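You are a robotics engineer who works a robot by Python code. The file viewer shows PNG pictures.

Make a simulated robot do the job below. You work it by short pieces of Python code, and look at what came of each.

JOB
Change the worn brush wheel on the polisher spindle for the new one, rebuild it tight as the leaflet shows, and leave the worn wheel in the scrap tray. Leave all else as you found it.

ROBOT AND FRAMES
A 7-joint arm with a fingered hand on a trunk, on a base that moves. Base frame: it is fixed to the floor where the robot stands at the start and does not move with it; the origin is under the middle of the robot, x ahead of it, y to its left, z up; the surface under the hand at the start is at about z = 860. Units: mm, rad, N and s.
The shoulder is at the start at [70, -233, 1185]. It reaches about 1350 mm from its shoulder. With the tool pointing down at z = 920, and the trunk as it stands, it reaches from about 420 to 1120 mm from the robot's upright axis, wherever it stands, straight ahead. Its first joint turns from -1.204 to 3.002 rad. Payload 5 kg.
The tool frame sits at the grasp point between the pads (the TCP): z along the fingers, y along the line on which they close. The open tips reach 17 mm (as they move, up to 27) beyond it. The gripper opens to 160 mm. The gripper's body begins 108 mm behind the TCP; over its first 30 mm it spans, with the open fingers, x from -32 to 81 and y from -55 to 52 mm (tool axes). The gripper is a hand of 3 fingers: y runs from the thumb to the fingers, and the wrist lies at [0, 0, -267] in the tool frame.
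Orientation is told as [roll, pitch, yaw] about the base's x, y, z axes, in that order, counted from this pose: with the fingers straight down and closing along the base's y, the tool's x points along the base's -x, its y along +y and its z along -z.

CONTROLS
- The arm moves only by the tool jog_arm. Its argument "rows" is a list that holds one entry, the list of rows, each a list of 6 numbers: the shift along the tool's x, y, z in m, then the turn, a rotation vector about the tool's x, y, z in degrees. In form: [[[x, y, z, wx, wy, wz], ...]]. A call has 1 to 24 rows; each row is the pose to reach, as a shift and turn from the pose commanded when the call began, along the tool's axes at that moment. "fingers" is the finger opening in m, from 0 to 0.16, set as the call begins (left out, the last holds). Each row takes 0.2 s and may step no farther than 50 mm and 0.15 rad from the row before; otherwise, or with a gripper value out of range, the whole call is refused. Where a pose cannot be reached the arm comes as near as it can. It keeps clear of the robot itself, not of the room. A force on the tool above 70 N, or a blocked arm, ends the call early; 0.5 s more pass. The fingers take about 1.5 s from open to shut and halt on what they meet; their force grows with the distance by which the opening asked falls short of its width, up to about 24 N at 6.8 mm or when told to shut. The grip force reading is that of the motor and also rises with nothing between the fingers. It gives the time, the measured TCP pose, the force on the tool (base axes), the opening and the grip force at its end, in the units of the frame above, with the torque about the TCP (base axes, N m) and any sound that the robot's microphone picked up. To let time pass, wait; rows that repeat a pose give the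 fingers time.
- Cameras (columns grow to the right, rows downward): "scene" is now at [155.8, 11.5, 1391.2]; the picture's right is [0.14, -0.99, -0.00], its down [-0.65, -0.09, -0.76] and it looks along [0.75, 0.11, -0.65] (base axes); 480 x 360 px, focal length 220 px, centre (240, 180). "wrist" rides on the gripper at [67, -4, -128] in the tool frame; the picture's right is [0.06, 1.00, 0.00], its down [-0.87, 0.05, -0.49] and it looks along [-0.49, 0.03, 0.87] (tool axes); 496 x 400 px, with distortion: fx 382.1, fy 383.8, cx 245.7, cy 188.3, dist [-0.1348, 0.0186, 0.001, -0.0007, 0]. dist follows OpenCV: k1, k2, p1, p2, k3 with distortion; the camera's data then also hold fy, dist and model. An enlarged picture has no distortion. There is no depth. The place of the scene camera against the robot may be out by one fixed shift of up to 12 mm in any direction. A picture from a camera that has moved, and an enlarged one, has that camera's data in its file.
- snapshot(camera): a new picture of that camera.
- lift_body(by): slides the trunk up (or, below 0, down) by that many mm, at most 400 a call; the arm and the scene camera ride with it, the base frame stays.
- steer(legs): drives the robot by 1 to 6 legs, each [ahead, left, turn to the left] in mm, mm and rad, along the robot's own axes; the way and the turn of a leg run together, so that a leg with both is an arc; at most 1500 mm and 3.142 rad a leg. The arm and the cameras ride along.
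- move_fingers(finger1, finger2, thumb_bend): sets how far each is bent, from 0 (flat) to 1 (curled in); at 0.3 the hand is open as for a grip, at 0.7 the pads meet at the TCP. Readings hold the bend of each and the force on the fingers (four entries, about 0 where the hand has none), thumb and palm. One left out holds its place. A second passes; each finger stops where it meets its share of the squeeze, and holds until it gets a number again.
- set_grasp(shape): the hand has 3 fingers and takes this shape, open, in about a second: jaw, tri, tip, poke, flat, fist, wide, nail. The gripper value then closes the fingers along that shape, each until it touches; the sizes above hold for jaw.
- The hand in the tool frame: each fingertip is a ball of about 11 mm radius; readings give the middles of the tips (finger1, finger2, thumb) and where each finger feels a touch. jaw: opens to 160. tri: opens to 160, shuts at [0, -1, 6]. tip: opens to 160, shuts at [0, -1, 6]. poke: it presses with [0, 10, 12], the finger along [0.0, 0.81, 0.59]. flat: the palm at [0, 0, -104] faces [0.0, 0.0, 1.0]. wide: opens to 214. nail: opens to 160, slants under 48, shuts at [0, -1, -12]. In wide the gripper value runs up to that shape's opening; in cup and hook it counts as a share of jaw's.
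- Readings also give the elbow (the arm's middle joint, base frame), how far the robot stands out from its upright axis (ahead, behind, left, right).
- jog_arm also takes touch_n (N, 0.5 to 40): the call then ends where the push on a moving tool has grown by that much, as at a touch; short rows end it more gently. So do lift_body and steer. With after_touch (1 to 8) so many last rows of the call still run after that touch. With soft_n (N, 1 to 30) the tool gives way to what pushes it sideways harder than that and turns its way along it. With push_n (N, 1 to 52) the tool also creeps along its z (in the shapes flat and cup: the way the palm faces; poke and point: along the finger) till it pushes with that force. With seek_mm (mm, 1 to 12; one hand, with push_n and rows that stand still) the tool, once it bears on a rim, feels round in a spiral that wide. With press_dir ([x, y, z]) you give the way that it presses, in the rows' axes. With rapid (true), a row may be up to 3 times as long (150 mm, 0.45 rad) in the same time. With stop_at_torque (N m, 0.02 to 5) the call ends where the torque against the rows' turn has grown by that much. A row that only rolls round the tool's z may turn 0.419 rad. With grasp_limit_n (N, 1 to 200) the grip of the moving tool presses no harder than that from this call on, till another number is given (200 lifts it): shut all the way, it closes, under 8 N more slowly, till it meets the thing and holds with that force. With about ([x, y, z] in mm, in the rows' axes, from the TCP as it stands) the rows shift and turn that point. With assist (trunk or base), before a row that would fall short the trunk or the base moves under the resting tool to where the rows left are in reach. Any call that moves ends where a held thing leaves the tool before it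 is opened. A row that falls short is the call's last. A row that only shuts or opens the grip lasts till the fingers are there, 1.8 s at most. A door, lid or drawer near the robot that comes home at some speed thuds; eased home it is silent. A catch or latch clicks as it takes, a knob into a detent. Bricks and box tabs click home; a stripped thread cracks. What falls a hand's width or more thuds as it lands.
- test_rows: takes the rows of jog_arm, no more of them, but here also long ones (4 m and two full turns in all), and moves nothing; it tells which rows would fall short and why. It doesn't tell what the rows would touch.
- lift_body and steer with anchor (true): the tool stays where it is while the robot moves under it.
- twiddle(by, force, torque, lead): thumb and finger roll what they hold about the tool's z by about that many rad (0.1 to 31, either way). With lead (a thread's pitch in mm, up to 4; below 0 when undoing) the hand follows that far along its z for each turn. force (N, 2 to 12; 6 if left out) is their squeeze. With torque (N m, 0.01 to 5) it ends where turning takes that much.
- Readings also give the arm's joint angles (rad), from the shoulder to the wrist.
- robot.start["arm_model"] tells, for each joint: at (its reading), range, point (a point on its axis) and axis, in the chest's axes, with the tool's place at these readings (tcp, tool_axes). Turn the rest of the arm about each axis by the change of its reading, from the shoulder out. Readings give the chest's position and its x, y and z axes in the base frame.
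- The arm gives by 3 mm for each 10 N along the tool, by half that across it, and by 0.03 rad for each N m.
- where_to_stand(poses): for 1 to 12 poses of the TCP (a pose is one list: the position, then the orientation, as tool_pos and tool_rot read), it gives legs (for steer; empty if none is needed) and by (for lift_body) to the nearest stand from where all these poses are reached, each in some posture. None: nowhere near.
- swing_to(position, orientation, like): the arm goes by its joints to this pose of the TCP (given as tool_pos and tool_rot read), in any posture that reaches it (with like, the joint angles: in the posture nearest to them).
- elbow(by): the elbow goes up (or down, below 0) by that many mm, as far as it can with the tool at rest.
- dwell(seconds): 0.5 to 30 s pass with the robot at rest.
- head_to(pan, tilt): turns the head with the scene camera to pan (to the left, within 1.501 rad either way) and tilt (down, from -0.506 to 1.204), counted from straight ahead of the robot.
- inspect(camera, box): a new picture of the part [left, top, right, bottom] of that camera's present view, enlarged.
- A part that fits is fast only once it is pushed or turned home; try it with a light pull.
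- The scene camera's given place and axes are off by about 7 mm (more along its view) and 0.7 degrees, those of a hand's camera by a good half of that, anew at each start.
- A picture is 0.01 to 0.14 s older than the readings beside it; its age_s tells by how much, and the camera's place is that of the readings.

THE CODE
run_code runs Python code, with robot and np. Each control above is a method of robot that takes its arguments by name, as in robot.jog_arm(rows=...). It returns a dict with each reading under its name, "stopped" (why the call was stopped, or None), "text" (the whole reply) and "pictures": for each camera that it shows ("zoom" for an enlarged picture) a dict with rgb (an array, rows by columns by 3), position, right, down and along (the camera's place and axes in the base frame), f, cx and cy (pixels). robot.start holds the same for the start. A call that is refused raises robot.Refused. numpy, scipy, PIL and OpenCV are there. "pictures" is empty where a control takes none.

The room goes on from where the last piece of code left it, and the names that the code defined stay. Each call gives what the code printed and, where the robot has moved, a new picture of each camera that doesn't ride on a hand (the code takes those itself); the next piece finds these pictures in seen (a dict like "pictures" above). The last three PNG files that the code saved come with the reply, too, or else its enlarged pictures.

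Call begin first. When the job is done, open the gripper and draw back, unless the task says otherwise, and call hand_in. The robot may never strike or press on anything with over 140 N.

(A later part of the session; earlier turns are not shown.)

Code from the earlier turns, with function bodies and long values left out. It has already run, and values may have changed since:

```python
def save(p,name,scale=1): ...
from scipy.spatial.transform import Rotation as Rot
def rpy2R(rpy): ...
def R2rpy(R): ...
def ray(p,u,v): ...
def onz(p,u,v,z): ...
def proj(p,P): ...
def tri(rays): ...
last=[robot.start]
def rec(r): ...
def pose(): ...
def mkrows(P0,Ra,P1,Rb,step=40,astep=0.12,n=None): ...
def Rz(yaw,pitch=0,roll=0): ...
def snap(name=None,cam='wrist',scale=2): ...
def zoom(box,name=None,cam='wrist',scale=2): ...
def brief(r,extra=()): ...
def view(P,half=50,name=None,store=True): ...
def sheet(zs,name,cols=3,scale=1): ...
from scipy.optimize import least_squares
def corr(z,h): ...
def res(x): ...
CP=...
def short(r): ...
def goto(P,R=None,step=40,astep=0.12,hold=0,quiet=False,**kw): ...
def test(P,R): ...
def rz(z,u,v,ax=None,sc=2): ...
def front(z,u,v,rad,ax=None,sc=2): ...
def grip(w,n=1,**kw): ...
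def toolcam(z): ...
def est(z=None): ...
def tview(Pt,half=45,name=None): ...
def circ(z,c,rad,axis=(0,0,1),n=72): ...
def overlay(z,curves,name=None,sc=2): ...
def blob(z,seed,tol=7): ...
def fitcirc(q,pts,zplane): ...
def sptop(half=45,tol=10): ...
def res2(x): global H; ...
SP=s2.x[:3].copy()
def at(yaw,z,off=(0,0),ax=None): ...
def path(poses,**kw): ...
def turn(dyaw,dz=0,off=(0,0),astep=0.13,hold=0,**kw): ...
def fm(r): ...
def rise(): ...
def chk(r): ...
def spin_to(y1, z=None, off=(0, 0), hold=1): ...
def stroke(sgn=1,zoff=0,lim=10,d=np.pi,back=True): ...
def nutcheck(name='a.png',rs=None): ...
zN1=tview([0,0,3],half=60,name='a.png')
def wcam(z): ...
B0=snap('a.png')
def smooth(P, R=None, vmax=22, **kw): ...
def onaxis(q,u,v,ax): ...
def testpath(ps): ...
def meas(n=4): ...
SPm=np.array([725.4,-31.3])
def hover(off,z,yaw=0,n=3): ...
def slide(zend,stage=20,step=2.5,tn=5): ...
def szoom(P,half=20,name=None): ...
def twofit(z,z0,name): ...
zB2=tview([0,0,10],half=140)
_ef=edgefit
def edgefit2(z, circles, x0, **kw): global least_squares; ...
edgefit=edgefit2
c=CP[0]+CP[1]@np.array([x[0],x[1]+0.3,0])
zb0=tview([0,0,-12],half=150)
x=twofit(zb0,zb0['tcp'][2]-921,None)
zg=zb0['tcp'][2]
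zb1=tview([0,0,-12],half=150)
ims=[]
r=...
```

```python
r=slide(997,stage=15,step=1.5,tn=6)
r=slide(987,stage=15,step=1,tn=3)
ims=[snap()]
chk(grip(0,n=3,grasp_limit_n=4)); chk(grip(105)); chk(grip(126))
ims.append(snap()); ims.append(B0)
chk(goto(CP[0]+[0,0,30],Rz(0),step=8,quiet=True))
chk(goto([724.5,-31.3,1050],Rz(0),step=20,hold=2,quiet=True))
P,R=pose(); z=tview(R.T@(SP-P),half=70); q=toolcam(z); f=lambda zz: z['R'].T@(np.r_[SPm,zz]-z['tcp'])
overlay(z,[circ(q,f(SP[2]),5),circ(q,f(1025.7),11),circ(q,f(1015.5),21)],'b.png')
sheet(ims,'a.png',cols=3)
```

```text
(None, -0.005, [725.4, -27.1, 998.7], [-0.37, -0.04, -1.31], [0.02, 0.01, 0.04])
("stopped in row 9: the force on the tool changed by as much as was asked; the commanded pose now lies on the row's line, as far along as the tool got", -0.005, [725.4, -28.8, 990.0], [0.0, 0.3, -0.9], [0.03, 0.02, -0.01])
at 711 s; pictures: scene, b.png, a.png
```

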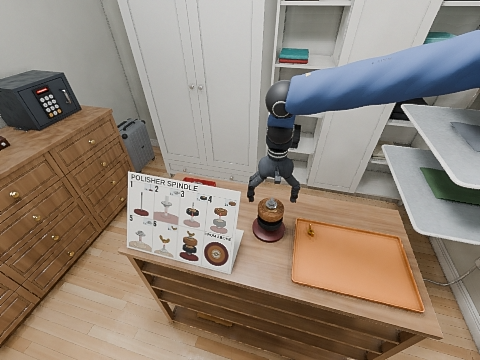

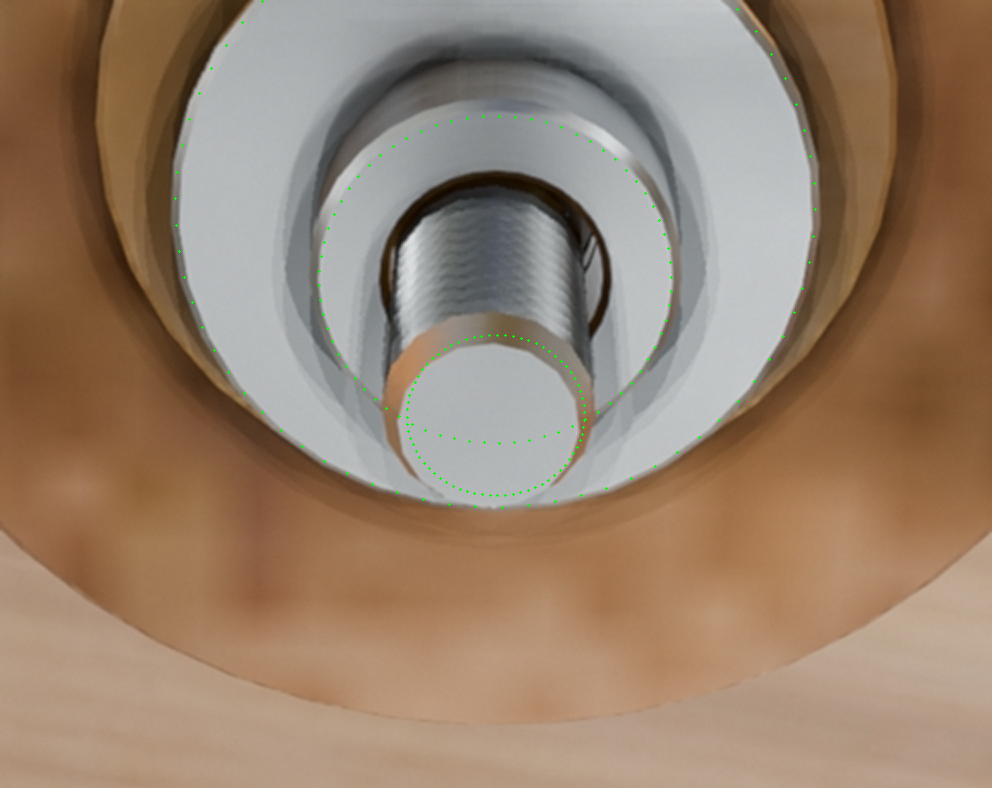

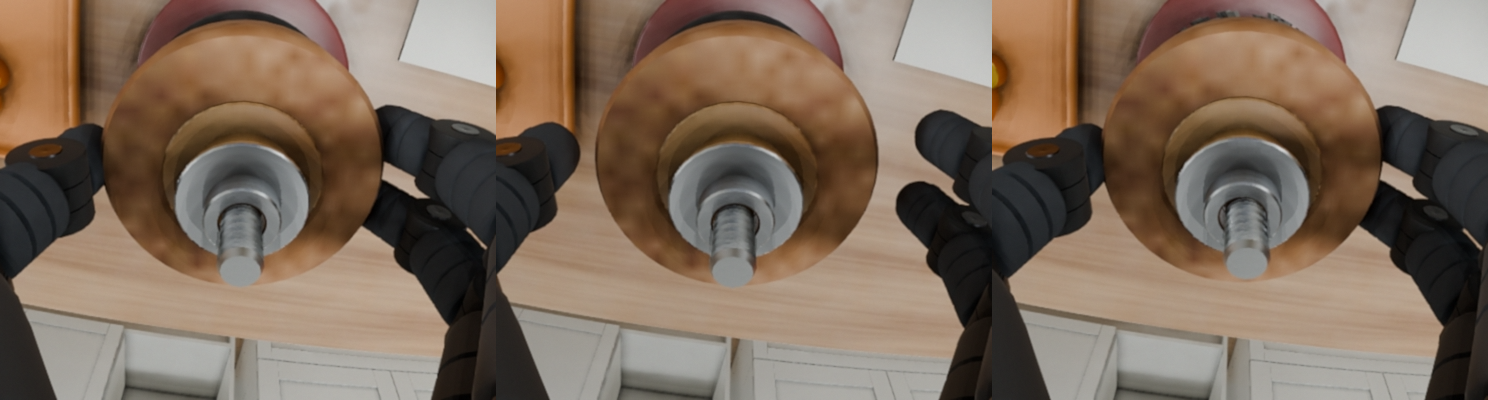

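```python
chk(goto([724.5,-31.3,1100],Rz(0),step=20,quiet=True))
chk(goto([721,-204.5,1100],Rz(0),step=35,quiet=True,fingers=0.036))
chk(goto([721,-204.5,930],Rz(0),step=30,quiet=True))
RN=Rz(0,0,0.06)
chk(goto([721,-205,895],Rz(0),step=10,hold=2))
NC=[(11.0,0.0,(-180,180)),(7.15,0,None)]
z=tview([0,0,18],half=70); zt=z['tcp'][2]-877.3
xn,pts,e=edgefit(z,[(11.3,0.5,(110,250)),(7.2,0,None)],[0,0,zt,0,0],width=2.0); print(xn[:3],np.degrees(xn[3:5]),xn[5:],e)
overlay(z,pts,'a.png'); snap('b.png'); zNa=z
```

```text
{'t': 716.4, 'tool_pos': [718.2, -204.9, 896.9], 'tool_rot': [-0.002, -0.001, 0.003], 'force': [0.1, 0.1, 0.3], 'mean force': [-0.07, 0.74, -0.15], 'moment': [0.02, 0.02, 0.0], 'grip_width': 35.5, 'grip_force': 0.2, 'joint angles': [1.738, 0.616, -2.149, 1.854, -1.075, -0.005, 1.187], "joints allow a turn about the tool's z of": [1.92, -4.189]}
   cmd [ 721. -205.  895.] meas-cmd [-2.8  0.1  1.9] [-2. -1.  3.]
[-0.85 -1.01 19.76] [-22.73 -18.94] [10.99  7.29] 0.20464455895448408
at 716 s; pictures: scene, a.png, b.png
```

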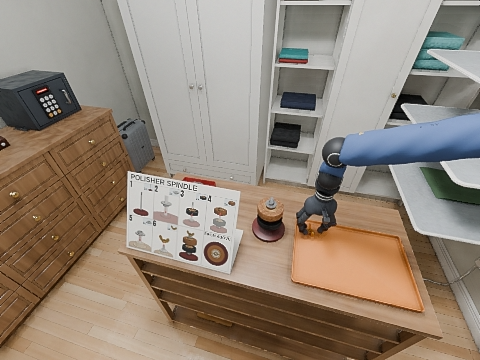

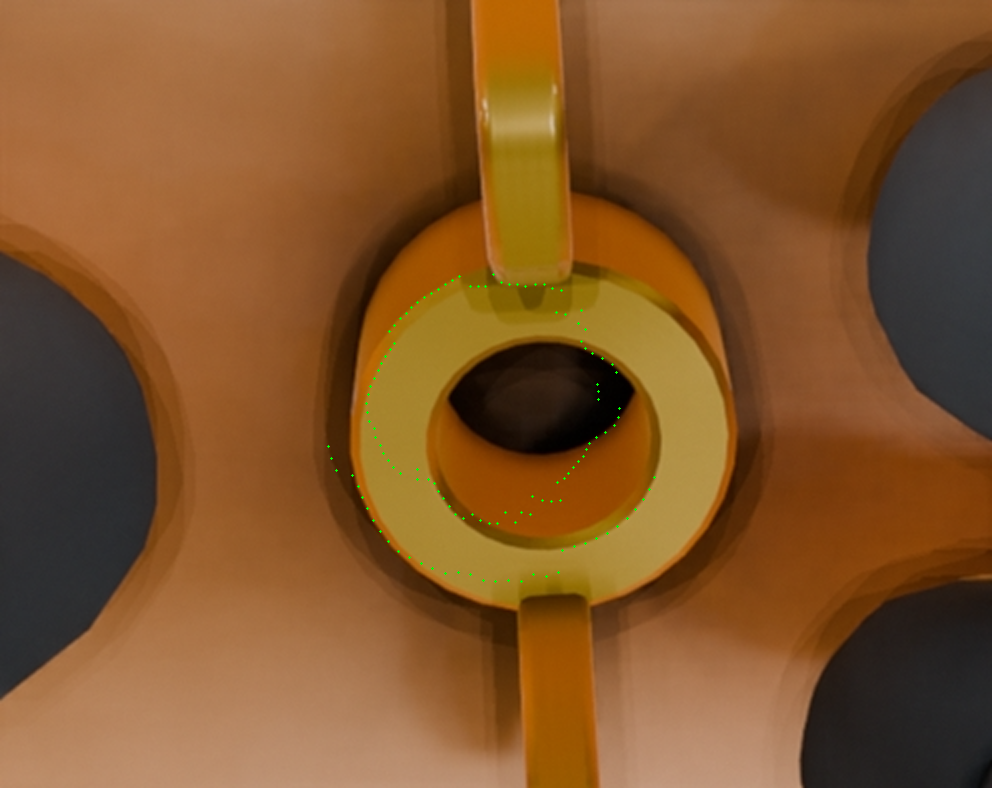

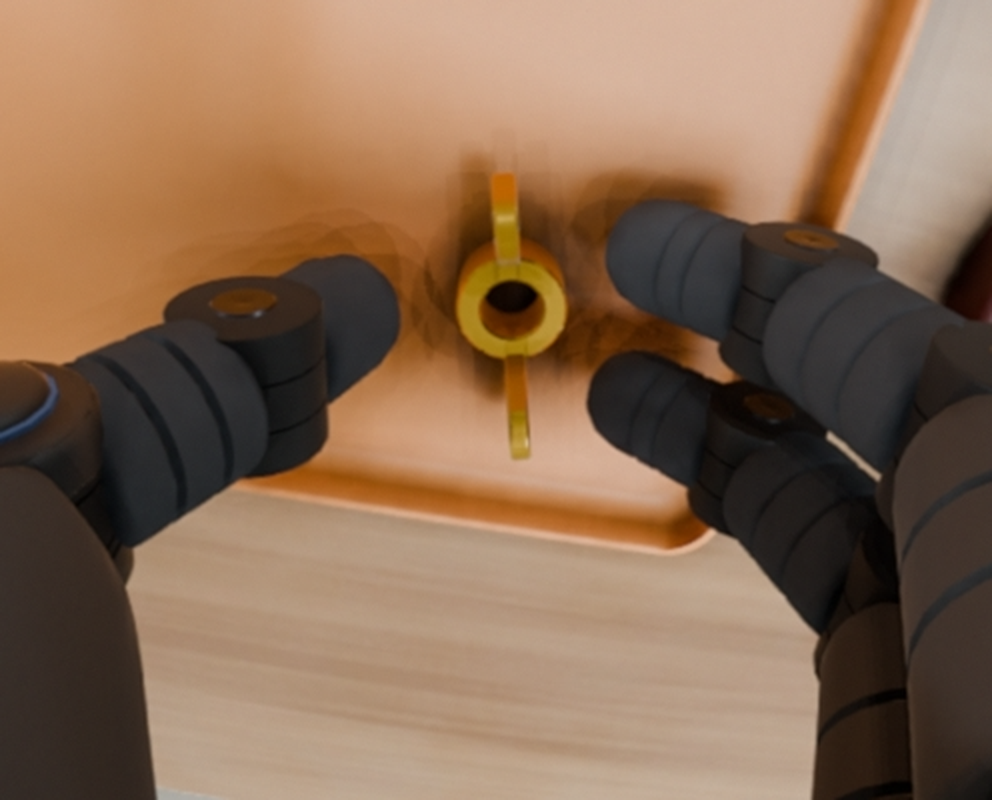

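```python
q=toolcam(zNa)
cc,sd=fitcirc(q,np.array([(427,440),(661,443),(545,337),(543,549)])/2,zt); print(cc,sd)
a=onz(q,527/2,275/2,zt); b=onz(q,554/2,600/2,zt); print(a,b); d=CP[1]@(b-a); wy=np.arctan2(d[1],d[0]); print(wy)
RN=Rz(wy,0,0.06)
nutc=CP[0]+CP[1]@np.array([cc[0],cc[1],zt]); print(nutc)
# nut top centre should sit at tool (0,0.8,5)
tgt=nutc-RN@np.array([0,0.8,5.0]); print(tgt)
chk(goto(tgt+[0,0,7],RN,step=3,hold=2,fingers=0.026,quiet=True))
z=tview([0,0,8],half=70,name='a.png')
r=goto(tgt+[0,0,-5],RN,step=0.7,touch_n=2); print(r['fingertips'])
for i in range(4):
    r=chk(goto(CP[0]+[0,0,-0.5],RN,hold=3,quiet=True)); print(CP[0][2],fm(r)[2:],r.get('touch'))
    if r['mean force'][2]>1.5: break
zNb=tview([0,0,5],half=70,name='b.png')
```

```text
[-3.62  2.85  7.11] 0.023016648167704722
[ 7.3   1.03 19.76] [-14.24   4.29  19.76]
0.15052623226742617
[ 724.62 -202.15  875.24]
[ 724.78 -203.23  880.19]
{'stopped': "stopped in row 10: the force on the tool changed by as much as was asked; the commanded pose now lies on the row's line, as far along as the tool got", 't': 720.4, 'tool_pos': [724.6, -202.5, 883.9], 'tool_rot': [0.058, 0.001, 0.152], 'force': [0.6, 0.4, 0.1], 'moment': [-0.02, 0.01, -0.02], 'grip_width': 26.0, 'grip_force': 0.1, 'joint angles': [1.717, 0.639, -2.15, 1.829, -1.021, 0.021, 0.997], "joints allow a turn about the tool's z of": [2.094, -4.014], 'stopped in row 10': "the force on the tool changed by as much as was asked; the commanded pose now lies on the row's line, as far along as the tool got"}
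   cmd [ 724.6 -202.5  883.9] meas-cmd [0. 0. 0.] [0. 0. 0.]
[[15.2, 24.0, 7.6], [-14.9, 24.3, 6.0], [-0.1, -25.0, 5.7]]
883.4 ([724.5, -202.6, 883.7], [0.36, 0.47, 0.85], [-0.03, -0.05, 0.0], 25.8, [0.0, 0.0, 0.8], []) [None, None, [-2.0, -28.4, 19.0]]
882.9 ([723.8, -202.5, 885.5], [-0.28, -0.28, 1.85], [-0.07, 0.0, -0.02], 25.8, [0.1, 0.0, 1.5], []) [None, None, [-0.3, -28.8, 19.1]]
at 722 s; pictures: scene, a.png, b.png
```

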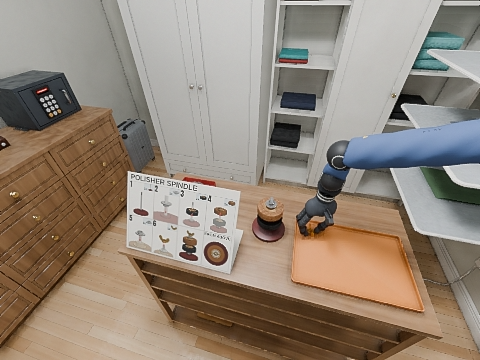

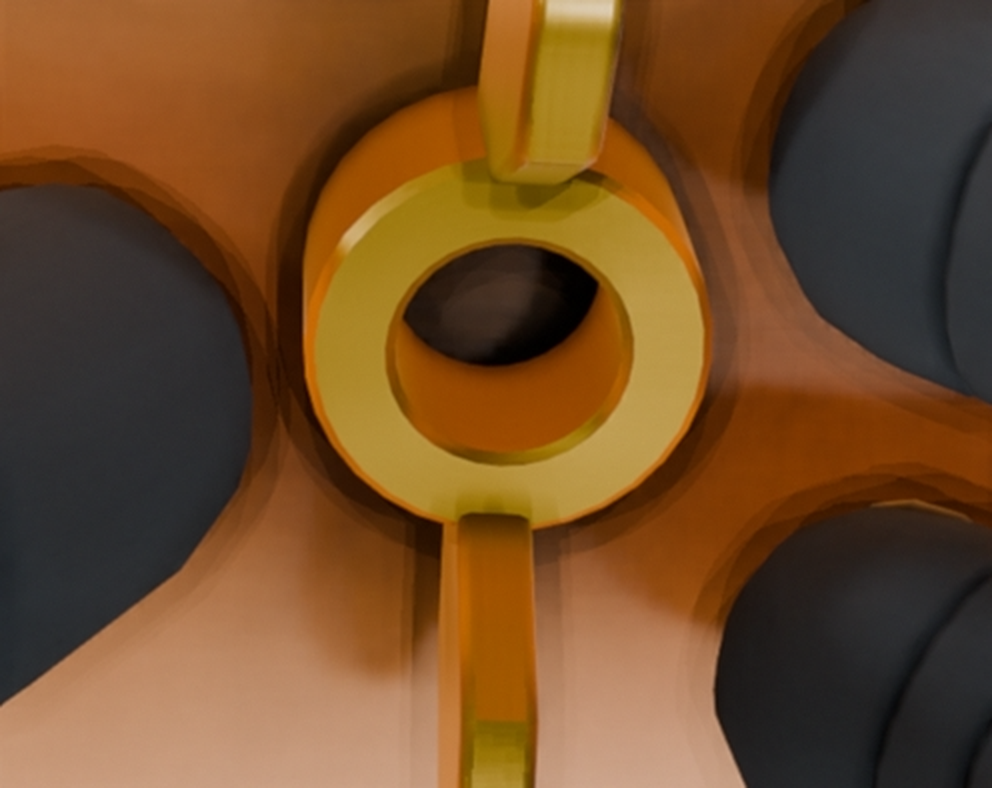

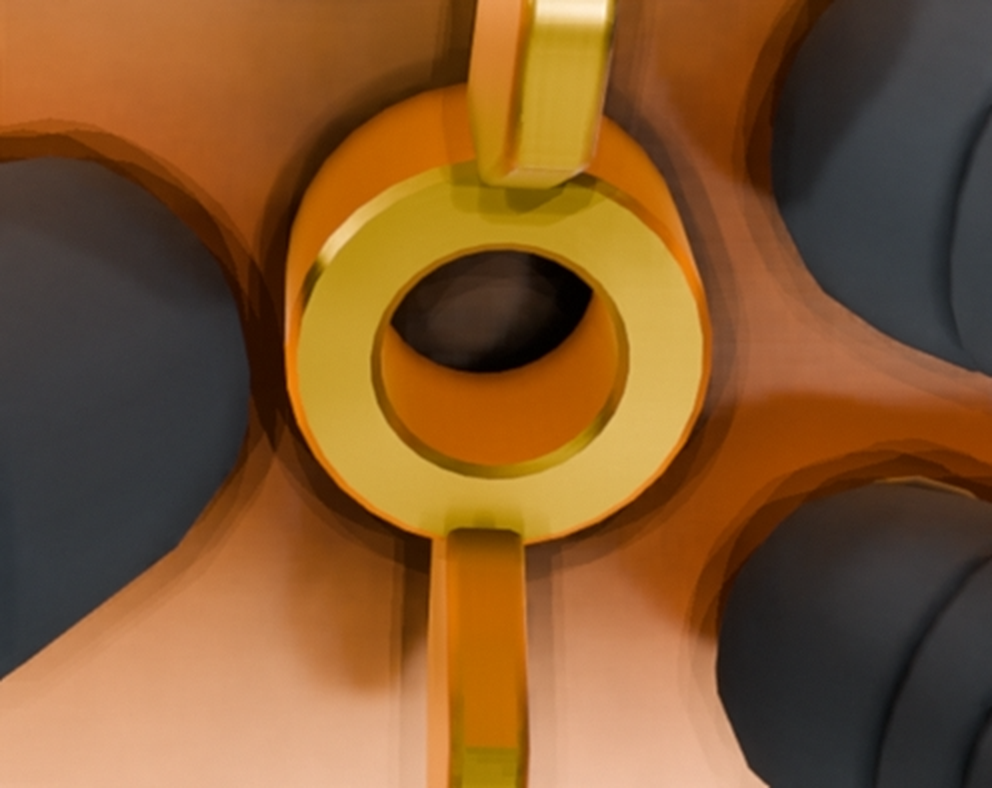

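```python
RN=Rz(wy,0,0.01)
chk(goto(CP[0]+[0,0,3],hold=1,quiet=True))
chk(goto(CP[0]+[0,-0.3,0],RN,hold=1,quiet=True,fingers=0.021))
for i in range(12):
    r=chk(goto(CP[0]+[0,0,-0.6],RN,hold=3,quiet=True)); print(CP[0][2],fm(r)[2:],r.get('touch'))
    if r['mean force'][2]>2.5: break
ims=[tview([0,0,5],half=70)]
r=chk(grip(0,n=3,grasp_limit_n=6)); r=chk(grip(0,n=3)); brief(r,('fingertips','finger forces'))
ims.append(tview([0,0,5],half=70))
sheet(ims,'a.png',cols=2)
```

```text
885.3 ([723.3, -202.7, 885.4], [0.15, 0.16, -0.1], [0.0, 0.0, 0.01], 21.4, [0.0, 0.1, 0.0], []) None
884.6999999999999 ([723.6, -202.4, 885.7], [0.05, 0.13, -0.1], [-0.01, 0.0, 0.02], 21.4, [0.1, 0.0, 0.0], []) None
884.0999999999999 ([724.7, -203.7, 885.1], [0.22, -0.08, -0.56], [-0.03, -0.03, 0.04], 21.4, [0.0, 0.0, 0.0], []) None
883.4999999999999 ([723.6, -203.1, 883.1], [0.13, 0.13, -0.2], [-0.02, 0.02, 0.0], 21.4, [0.1, 0.0, 0.1], []) None
882.8999999999999 ([723.5, -203.2, 882.6], [-0.29, 0.03, -0.12], [0.0, -0.03, 0.01], 21.4, [0.0, 0.0, 0.0], []) None
882.2999999999998 ([723.7, -204.3, 882.5], [-0.13, -0.19, 0.37], [0.0, 0.01, -0.02], 21.4, [0.0, 0.1, 0.6], []) [None, None, [6.3, -25.2, 18.6]]
881.6999999999998 ([723.7, -204.4, 882.4], [0.62, 0.55, 1.48], [-0.06, 0.02, 0.0], 21.5, [0.0, 0.1, 1.3], []) [None, None, [3.6, -25.3, 18.9]]
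881.0999999999998 ([723.7, -204.4, 882.0], [0.78, -0.09, 3.25], [-0.05, -0.02, -0.01], 22.3, [0.0, 0.1, 3.0], []) [None, None, [3.0, -25.3, 18.1]]
{'t': 732.4, 'tool_pos': [724.0, -203.5, 884.6], 'tool_rot': [0.003, -0.005, 0.152], 'force': [0.5, -1.0, 3.4], 'mean force': [0.28, -1.77, 4.47], 'moment': [-0.05, 0.0, 0.0], 'grip_width': 10.9, 'grip_force': 5.9, 'finger forces': [3.6, 2.5, 0.0, 0.0, 9.2, 0.1], 'fingertips': [[14.8, 17.3, 7.7], [-15.1, 15.3, 5.4], [0.4, -17.5, 5.0]], 'touch': [[10.0, 10.1, 8.0], [-8.8, 8.9, 5.9], [1.6, -13.3, 10.8]], 'joint angles': [1.719, 0.611, -2.155, 1.831, -1.052, -0.01, 1.023], "joints allow a turn about the tool's z of": [2.094, -4.014]}
at 732 s; pictures: scene, a.png
```

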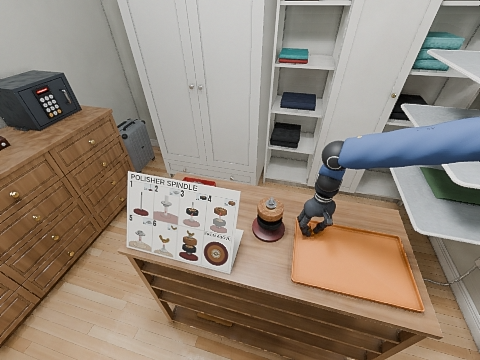

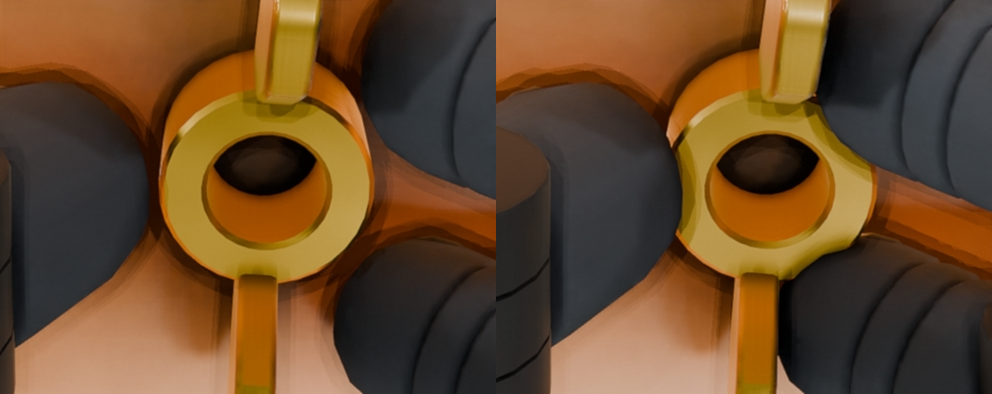

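```python
ims=[]
r=chk(goto(CP[0]+[0,0,6],step=1,hold=3,quiet=True)); print(fm(r),r.get('touch'),r['fingertips'])
ims.append(tview([0,0,5],half=70))
r=chk(grip(0,n=3,grasp_limit_n=9))
r=rec(robot.dwell(seconds=10)); print(fm(r),r.get('touch'),r['fingertips'])
ims.append(tview([0,0,5],half=70))
sheet(ims,'a.png',cols=2)
szoom(CP[0]+[0,0,-5],14,'b.png');
```

```text
(None, 0.154, [725.8, -203.3, 887.2], [-0.04, -0.11, -0.69], [-0.02, 0.0, -0.01], 11.0, [3.3, 2.6, 5.8], []) [[8.5, 10.0, 6.8], [-8.8, 8.9, 6.1], [0.9, -8.6, 5.8]] [[14.8, 17.3, 7.7], [-15.1, 15.3, 5.4], [0.4, -17.5, 5.0]]
(None, 0.154, [725.8, -203.3, 887.1], [-0.01, 0.05, -0.61], [0.0, 0.0, -0.05], 10.2, [5.0, 3.4, 8.2], []) [[9.8, 10.0, 6.7], [-8.5, 8.6, 6.4], [1.0, -9.2, 6.2]] [[15.2, 15.6, 7.6], [-15.0, 14.0, 6.4], [0.4, -17.5, 5.0]]
at 745 s; pictures: scene, a.png, b.png
```

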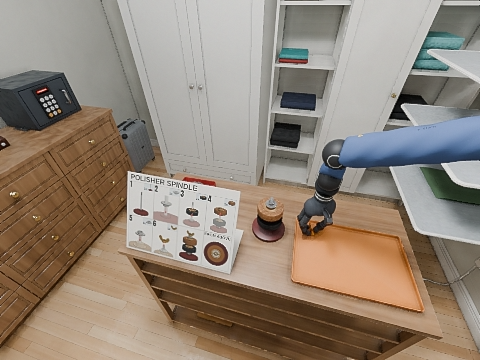

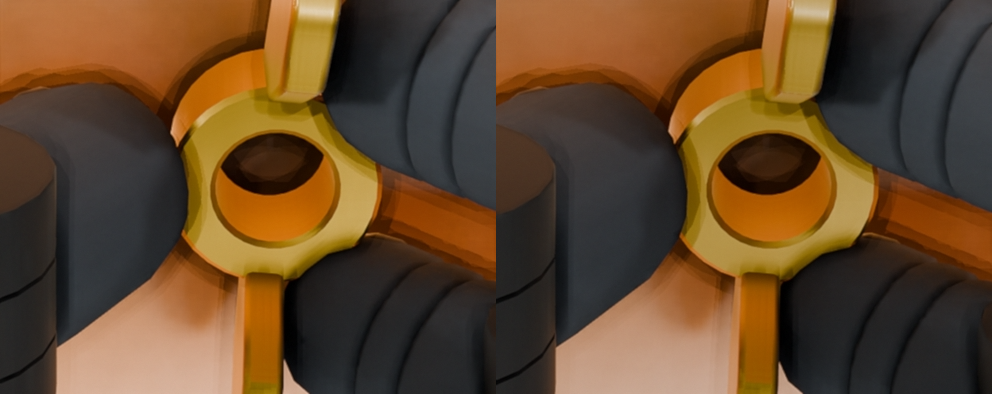

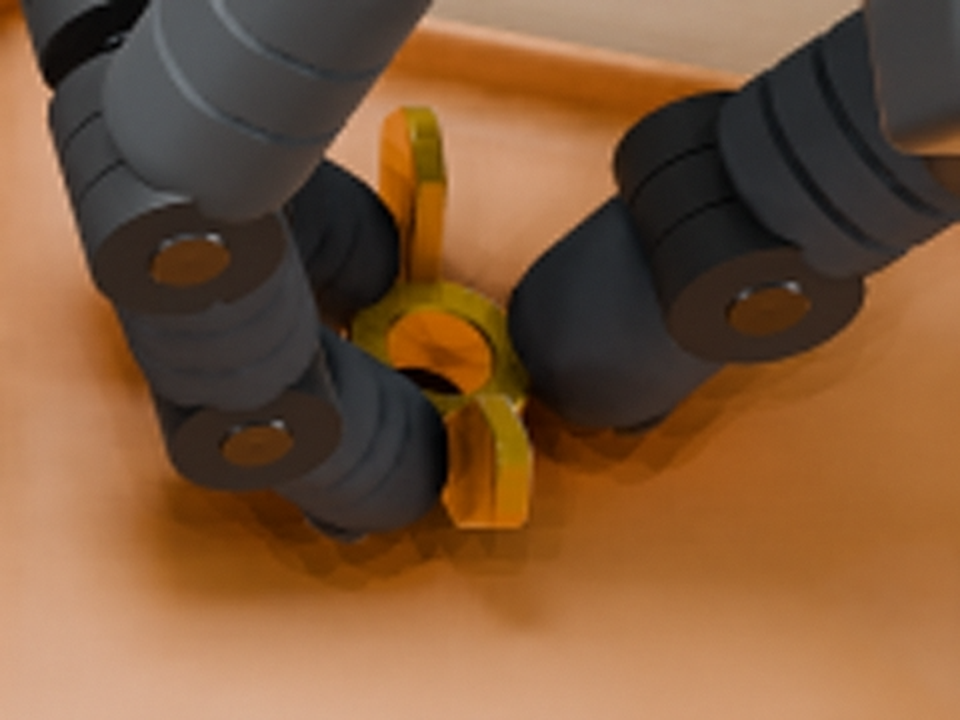

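```python
r=chk(goto(CP[0]+[0,0,20],step=3,hold=2,quiet=True)); print(fm(r),r.get('touch'))
smooth([CP[0][0],CP[0][1],1085],vmax=15)
assert last[0]['grip_width']>7
smooth([724.5,-32,1085],Rz(0),vmax=15)
zNc=tview([0,0,3],half=60,name='a.png'); print(last[0].get('touch'))
save(zN1,'b.png',2)
```

```text
(None, 0.153, [722.7, -203.0, 907.1], [0.1, 0.1, -0.25], [-0.04, 0.01, -0.01], 10.2, [5.1, 3.4, 8.2], []) [[8.9, 10.0, 7.1], [-8.3, 8.8, 5.6], [0.9, -8.7, 6.3]]
(None, 0.153, [723.6, -202.7, 1085.5], [-0.4, -0.2, -0.8], [0.05, 0.02, 0.0], 10.6, [5.7, 3.5, 8.8], [])
(None, 0.0, [723.7, -33.8, 1086.8], [-0.1, -0.4, -0.8], [0.01, 0.0, -0.03], 11.3, [5.5, 4.0, 8.8], [])
[[9.6, 10.3, 5.8], [-8.4, 7.7, 6.5], [1.5, -9.8, 5.8]]
at 755 s; pictures: scene, a.png, b.png
```

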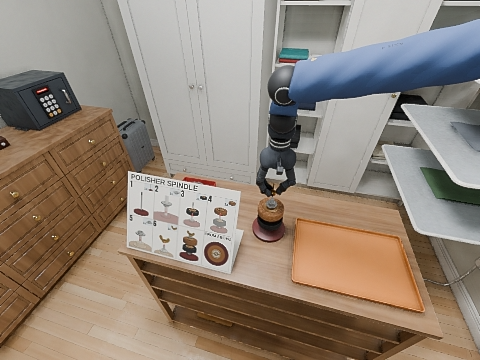

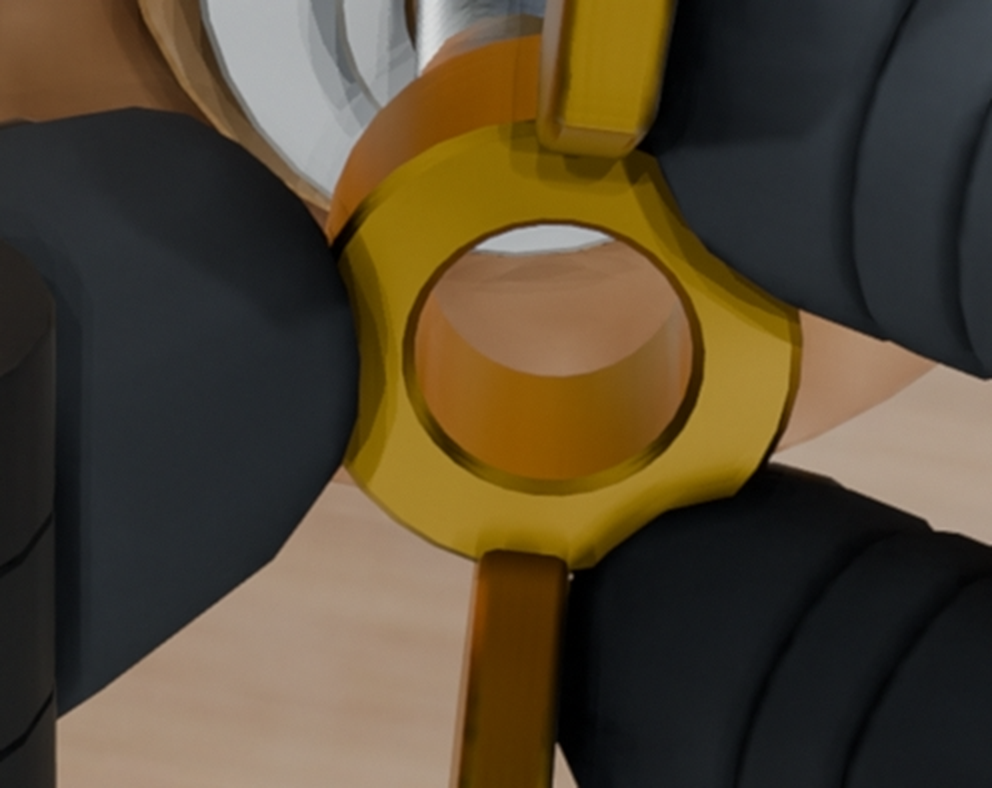

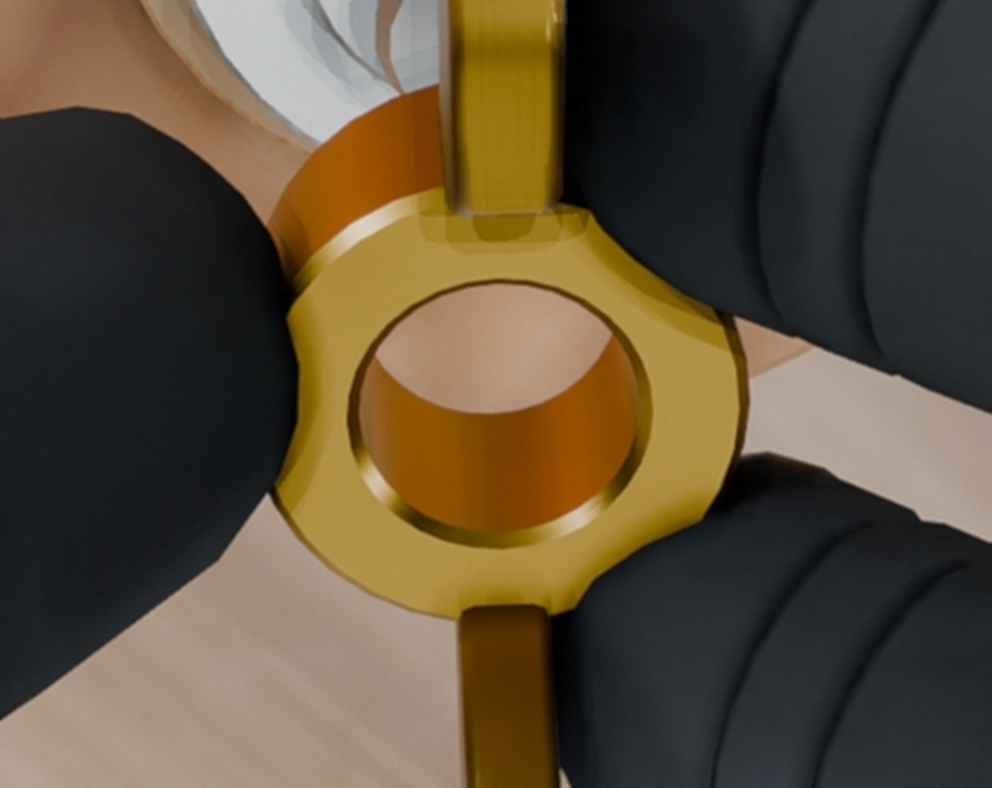

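```python
def nutfit(z,top,bot,r1=None,r2=6.6,z0=3.2):
    q=toolcam(z); o=np.array(q['position'])
    Dt=np.array([ray(q,u/2,v/2)[1] for u,v in top]); Db=np.array([ray(q,u/2,v/2)[1] for u,v in bot])
    def f(x):
        Rm=Rot.from_rotvec([x[3],x[4],0]).as_matrix(); c=np.array([x[0],x[1],x[2] if r1 else z0]); out=[]
        for D,dep,rad in ((Dt,0,r1 or x[2]),(Db,12.4,r2)):
            ol=Rm.T@(o-c); Dl=D@Rm; t=(dep-ol[2])/Dl[:,2]; Pl=ol+Dl*t[:,None]; out+=list(np.hypot(Pl[:,0],Pl[:,1])-rad)
        return out
    s_=least_squares(f,[0,0,z0 if r1 else 7,0,0]); x=s_.x
    bt=np.array([x[0],x[1],x[2] if r1 else z0])+Rot.from_rotvec([x[3],x[4],0]).as_matrix()@[0,0,13]
    print(x[:3],np.degrees(x[3:]),'bottom',bt,np.round(s_.fun,2)); return x,bt
x0,_=nutfit(zN1,[(348,414),(652,410),(500,279),(497,549)],[(378,358),(490,414),(612,335),(430,401),(560,394)])
x1,bt=nutfit(zNc,[(402,358),(705,355),(553,219),(552,495)],[(434,292),(555,377),(678,300),(490,358),(625,357)],r1=x0[2])
```

```text
[-1.04  0.18  7.18] [1.91 2.19] bottom [-0.54 -0.26 16.18] [-0.04 -0.04  0.03  0.05 -0.02  0.03 -0.03 -0.03 -0.  ]
[0.8  2.6  5.89] [-2.34 -0.59] bottom [ 0.66  3.14 18.88] [ 0.    0.    0.    0.   -0.02  0.06  0.01 -0.02 -0.06]
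at 755 s; pictures: none, as the robot has not moved
```

```python
Rm=Rot.from_rotvec([x1[3],x1[4],0]).as_matrix(); RH=Rz(0)@Rm.T
tgt=np.r_[SPm,SP[2]+4]-RH@bt; print(tgt)
chk(goto(tgt+[0,0,8],RH,step=4,hold=1,quiet=True))
for i in range(2):
    P,_=est(snap()); chk(goto(CP[0]+(tgt+[0,0,8-4*(i+1)]-P)*0.8,RH,step=3,hold=2,quiet=True))
z=tview([0,0,10],half=60); print(z['tcp']-tgt)
q=toolcam(z); Pt=z['R'].T@(np.r_[SPm,SP[2]]-z['tcp']); print(Pt)
overlay(z,[circ(q,Pt,5,Rm[:,2]),circ(q,bt,6.6,Rm[:,2])],'a.png'); zNd=z
szoom(CP[0]+[0,0,-18],12,'b.png');
```

```text
[ 726.26  -33.66 1067.61]
[ 1.24 -1.45  0.86]
[ 1.89  4.7  23.7 ]
at 758 s; pictures: scene, a.png, b.png
```

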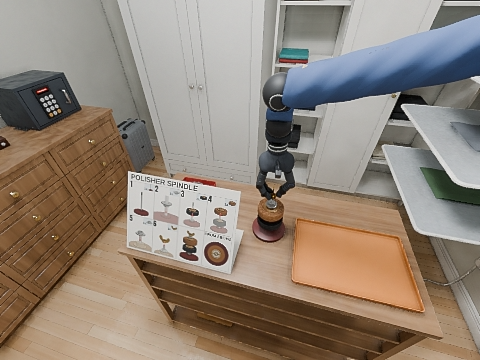

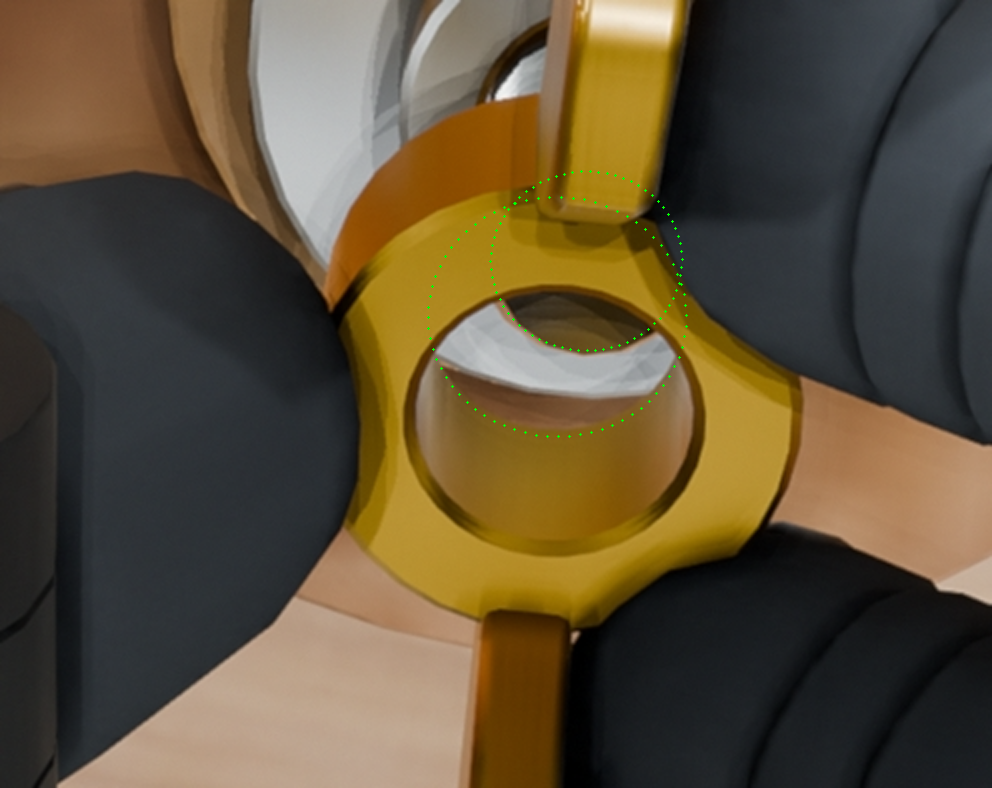

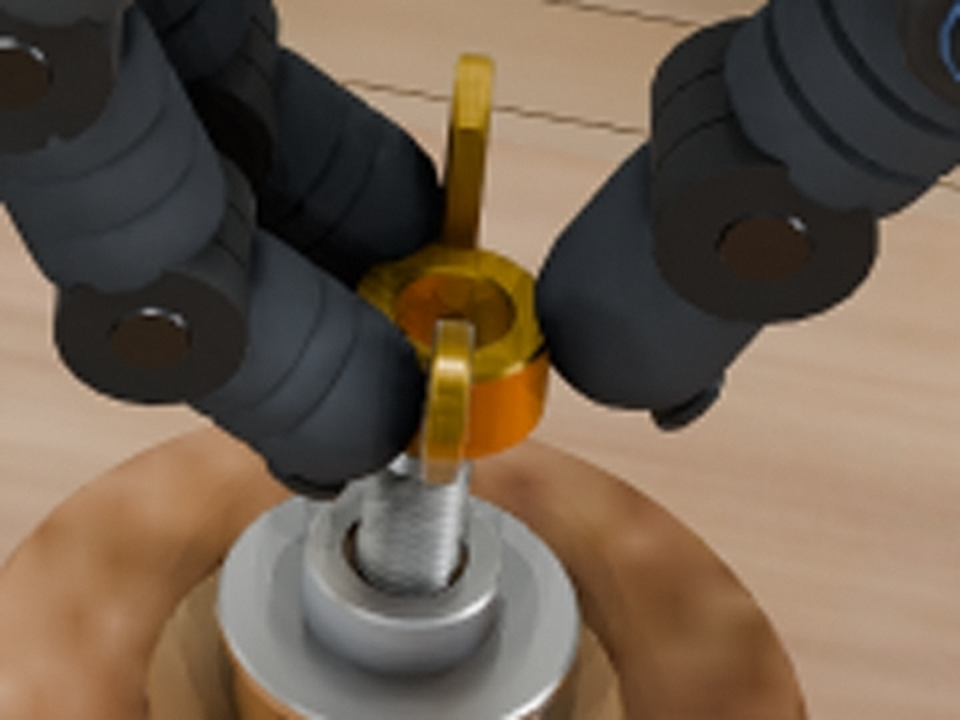

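```python
chk(goto(CP[0]+[-1.3,1.35,-2],RH,hold=2,quiet=True))
z=tview([0,0,10],half=60); q=toolcam(z); Pt=z['R'].T@(np.r_[SPm,SP[2]]-z['tcp']); print(Pt)
ims=[overlay(z,[circ(q,Pt,5,Rm[:,2]),circ(q,bt,6.6,Rm[:,2]),circ(q,bt+Rm[:,2]*(Pt[2]-bt[2]),5,Rm[:,2],n=20)],sc=1)]
for i in range(5):
    r=goto(CP[0]+[0,0,-3.5],RH,step=0.7,hold=3,touch_n=2.5,quiet=True); print(fm(r))
    ims.append(tview([0,0,10],half=60))
    if r['stopped'] or r['mean force'][2]>1.0: break
sheet(ims,'a.png',cols=3)
```

```text
[-0.31  3.24 21.68]
(None, 0.001, [725.4, -34.7, 1062.7], [0.21, 0.44, -0.15], [-0.03, -0.02, -0.02], 10.2, [5.3, 4.0, 8.1], [])
("stopped in row 4: the force on the tool changed by as much as was asked; the commanded pose now lies on the row's line, as far along as the tool got", 0.0, [725.3, -35.0, 1062.2], [-0.3, 0.2, 0.5], [0.02, -0.05, -0.02], 10.3, [5.3, 4.3, 8.4], [])
at 762 s; pictures: scene, a.png
```

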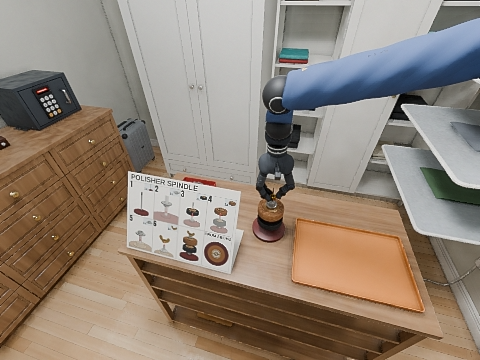

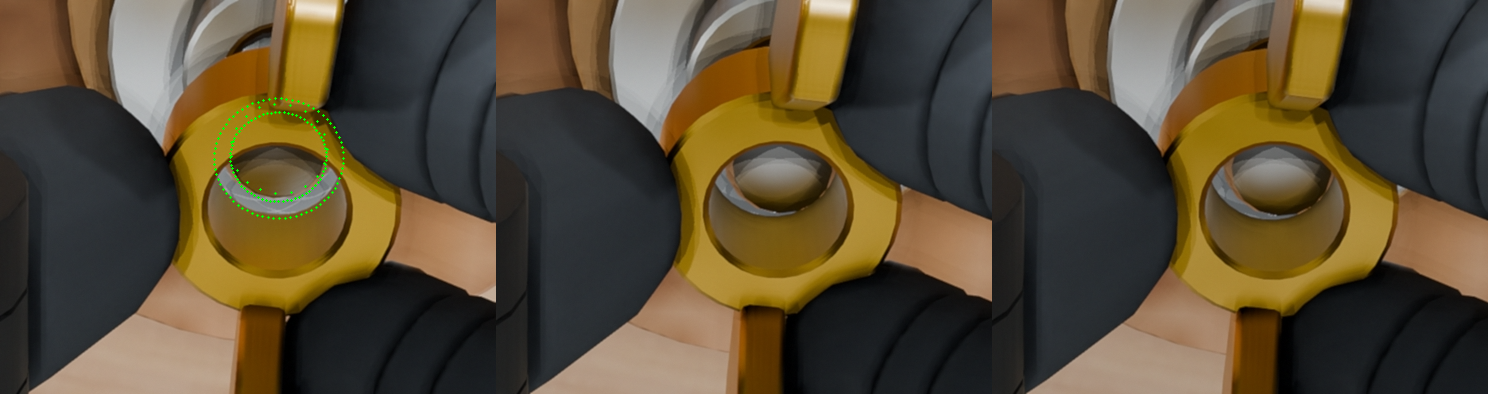

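```python
chk(goto(CP[0]+[0,0.7,0.5],RH,hold=2,quiet=True))
ims=[tview([0,0,10],half=60)]
for i in range(8):
    r=goto(CP[0]+[0,0,-1.6],RH,step=0.6,hold=3,touch_n=3,quiet=True); print(fm(r))
    ims.append(tview([0,0,10],half=60))
    if r['stopped'] or r['mean force'][2]>1.0: break
sheet(ims,'a.png',cols=3)
```

```text
("stopped in row 4: the force on the tool changed by as much as was asked; the commanded pose now lies on the row's line, as far along as the tool got", 0.0, [725.2, -33.8, 1062.3], [-0.5, 0.5, 0.5], [-0.02, -0.02, 0.02], 11.0, [5.8, 4.4, 8.6], [])
at 764 s; pictures: scene, a.png
```

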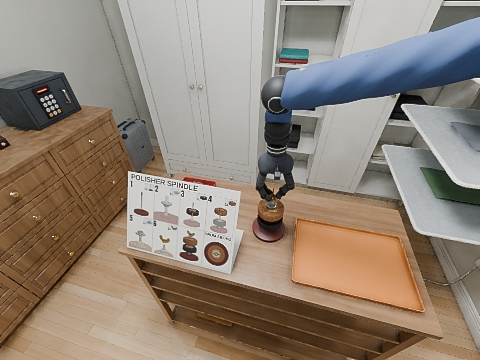

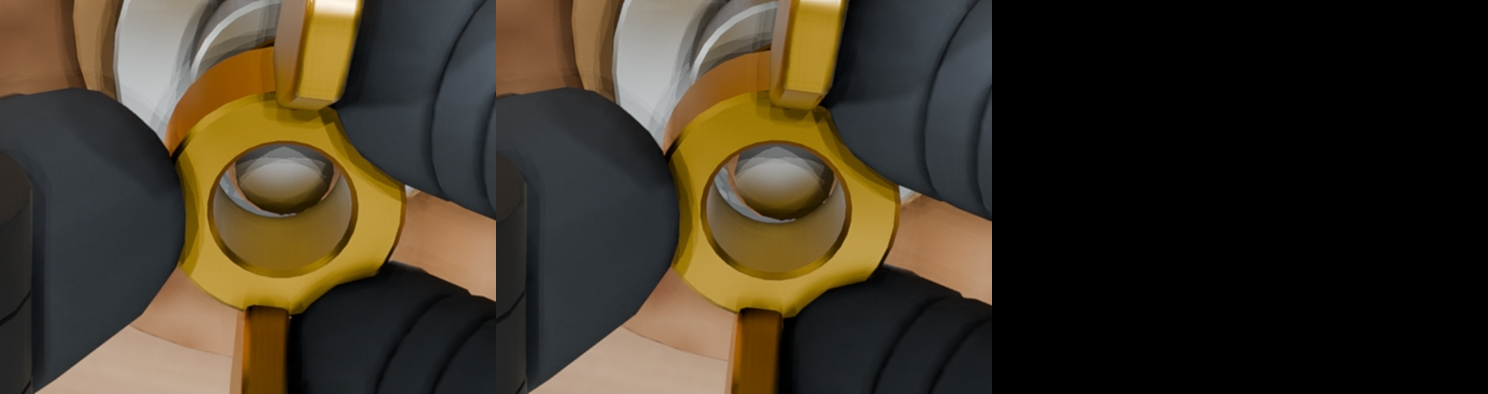

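```python
zc0=tview([0,2.5,10],half=32,name='b.png')
chk(goto(CP[0]+[0,0,2.0],RH,hold=2,quiet=True)); print(fm(last[0]))
zc=tview([0,2.5,10],half=32,name='a.png'); print(zc['tcp'])
```

```text
(None, 0.003, [725.4, -34.3, 1064.0], [0.1, 0.1, -0.58], [0.01, 0.03, 0.0], 11.0, [5.5, 4.4, 8.6], [])
[ 725.23  -34.56 1063.79]
at 765 s; pictures: scene, b.png, a.png
```

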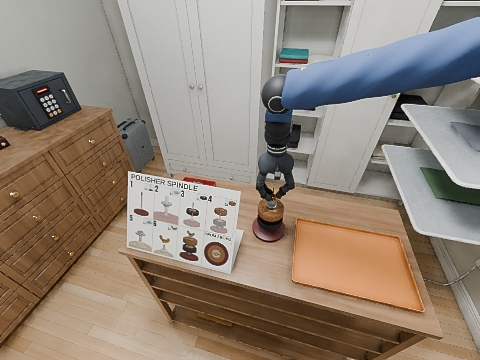

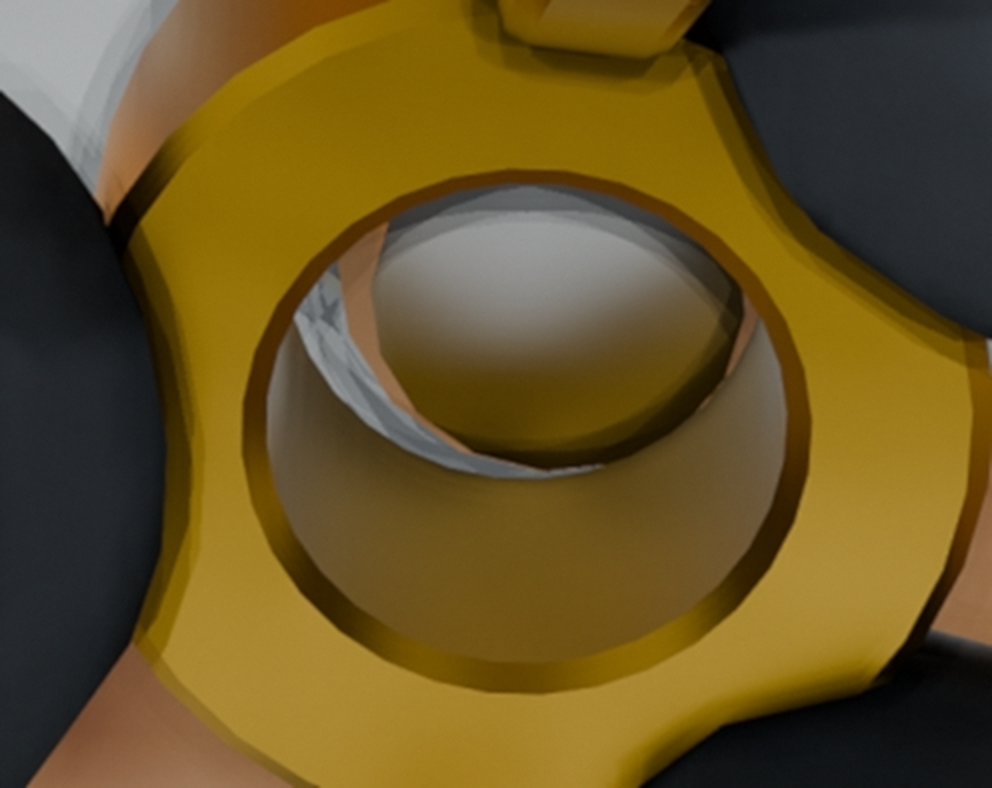

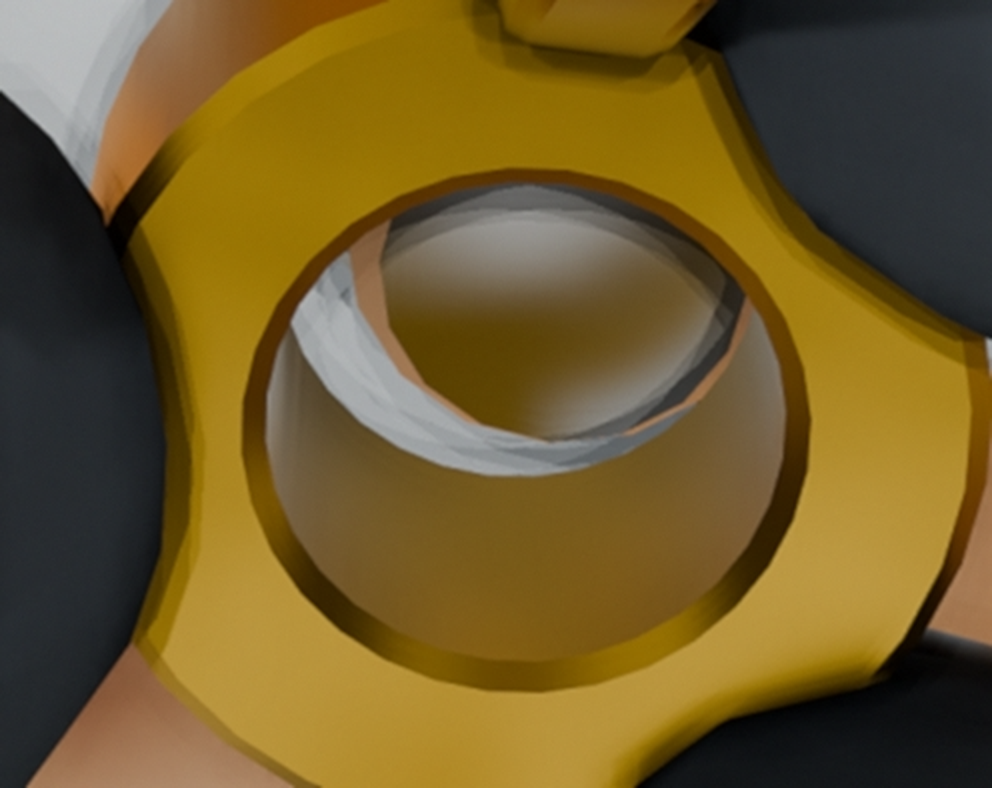

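```python
x2,bt2=nutfit(zc,[(242,425),(810,430),(527,167),(525,692)],[(292,322),(350,405),(430,461),(520,477),(610,458),(700,405)],r1=x0[2])
Pz=(zc['R'].T@(np.r_[SPm,SP[2]]-zc['tcp']))[2]
q=toolcam(zc); pts=np.array([(383,262),(390,325),(425,388),(483,427),(552,440),(625,430),(683,400),(730,350)])/2
PP=np.array([onz(q,u,v,Pz) for u,v in pts])[:,:2]
s_=least_squares(lambda c:np.linalg.norm(PP-c,axis=1)-5.0,[0,3]); print(Pz,s_.x,s_.fun)
d=np.r_[s_.x-bt2[:2],0]; print(d)
Rm2=Rot.from_rotvec([x2[3],x2[4],0]).as_matrix(); RH2=Rz(0)@Rm2.T; print(R2rpy(RH),R2rpy(RH2))
chk(goto(CP[0]+CP[1]@d,RH,hold=3,quiet=True))
zc=tview([0,2.5,10],half=32,name='a.png'); print(zc['tcp'])
```

```text
[1.18 2.9  5.46] [-1.38 -1.86] bottom [ 0.76  3.22 18.45] [-0.02 -0.02  0.01  0.02  0.02 -0.08  0.06  0.04 -0.07  0.02]
18.99843625006128 [-0.36  4.47] [ 0.01 -0.    0.07  0.03 -0.06 -0.05 -0.    0.1 ]
[-1.13  1.25  0.  ]
[-0.04  0.01 -0.  ] [-0.02  0.03 -0.  ]
[ 726.56  -33.72 1063.28]
at 766 s; pictures: scene, a.png
```

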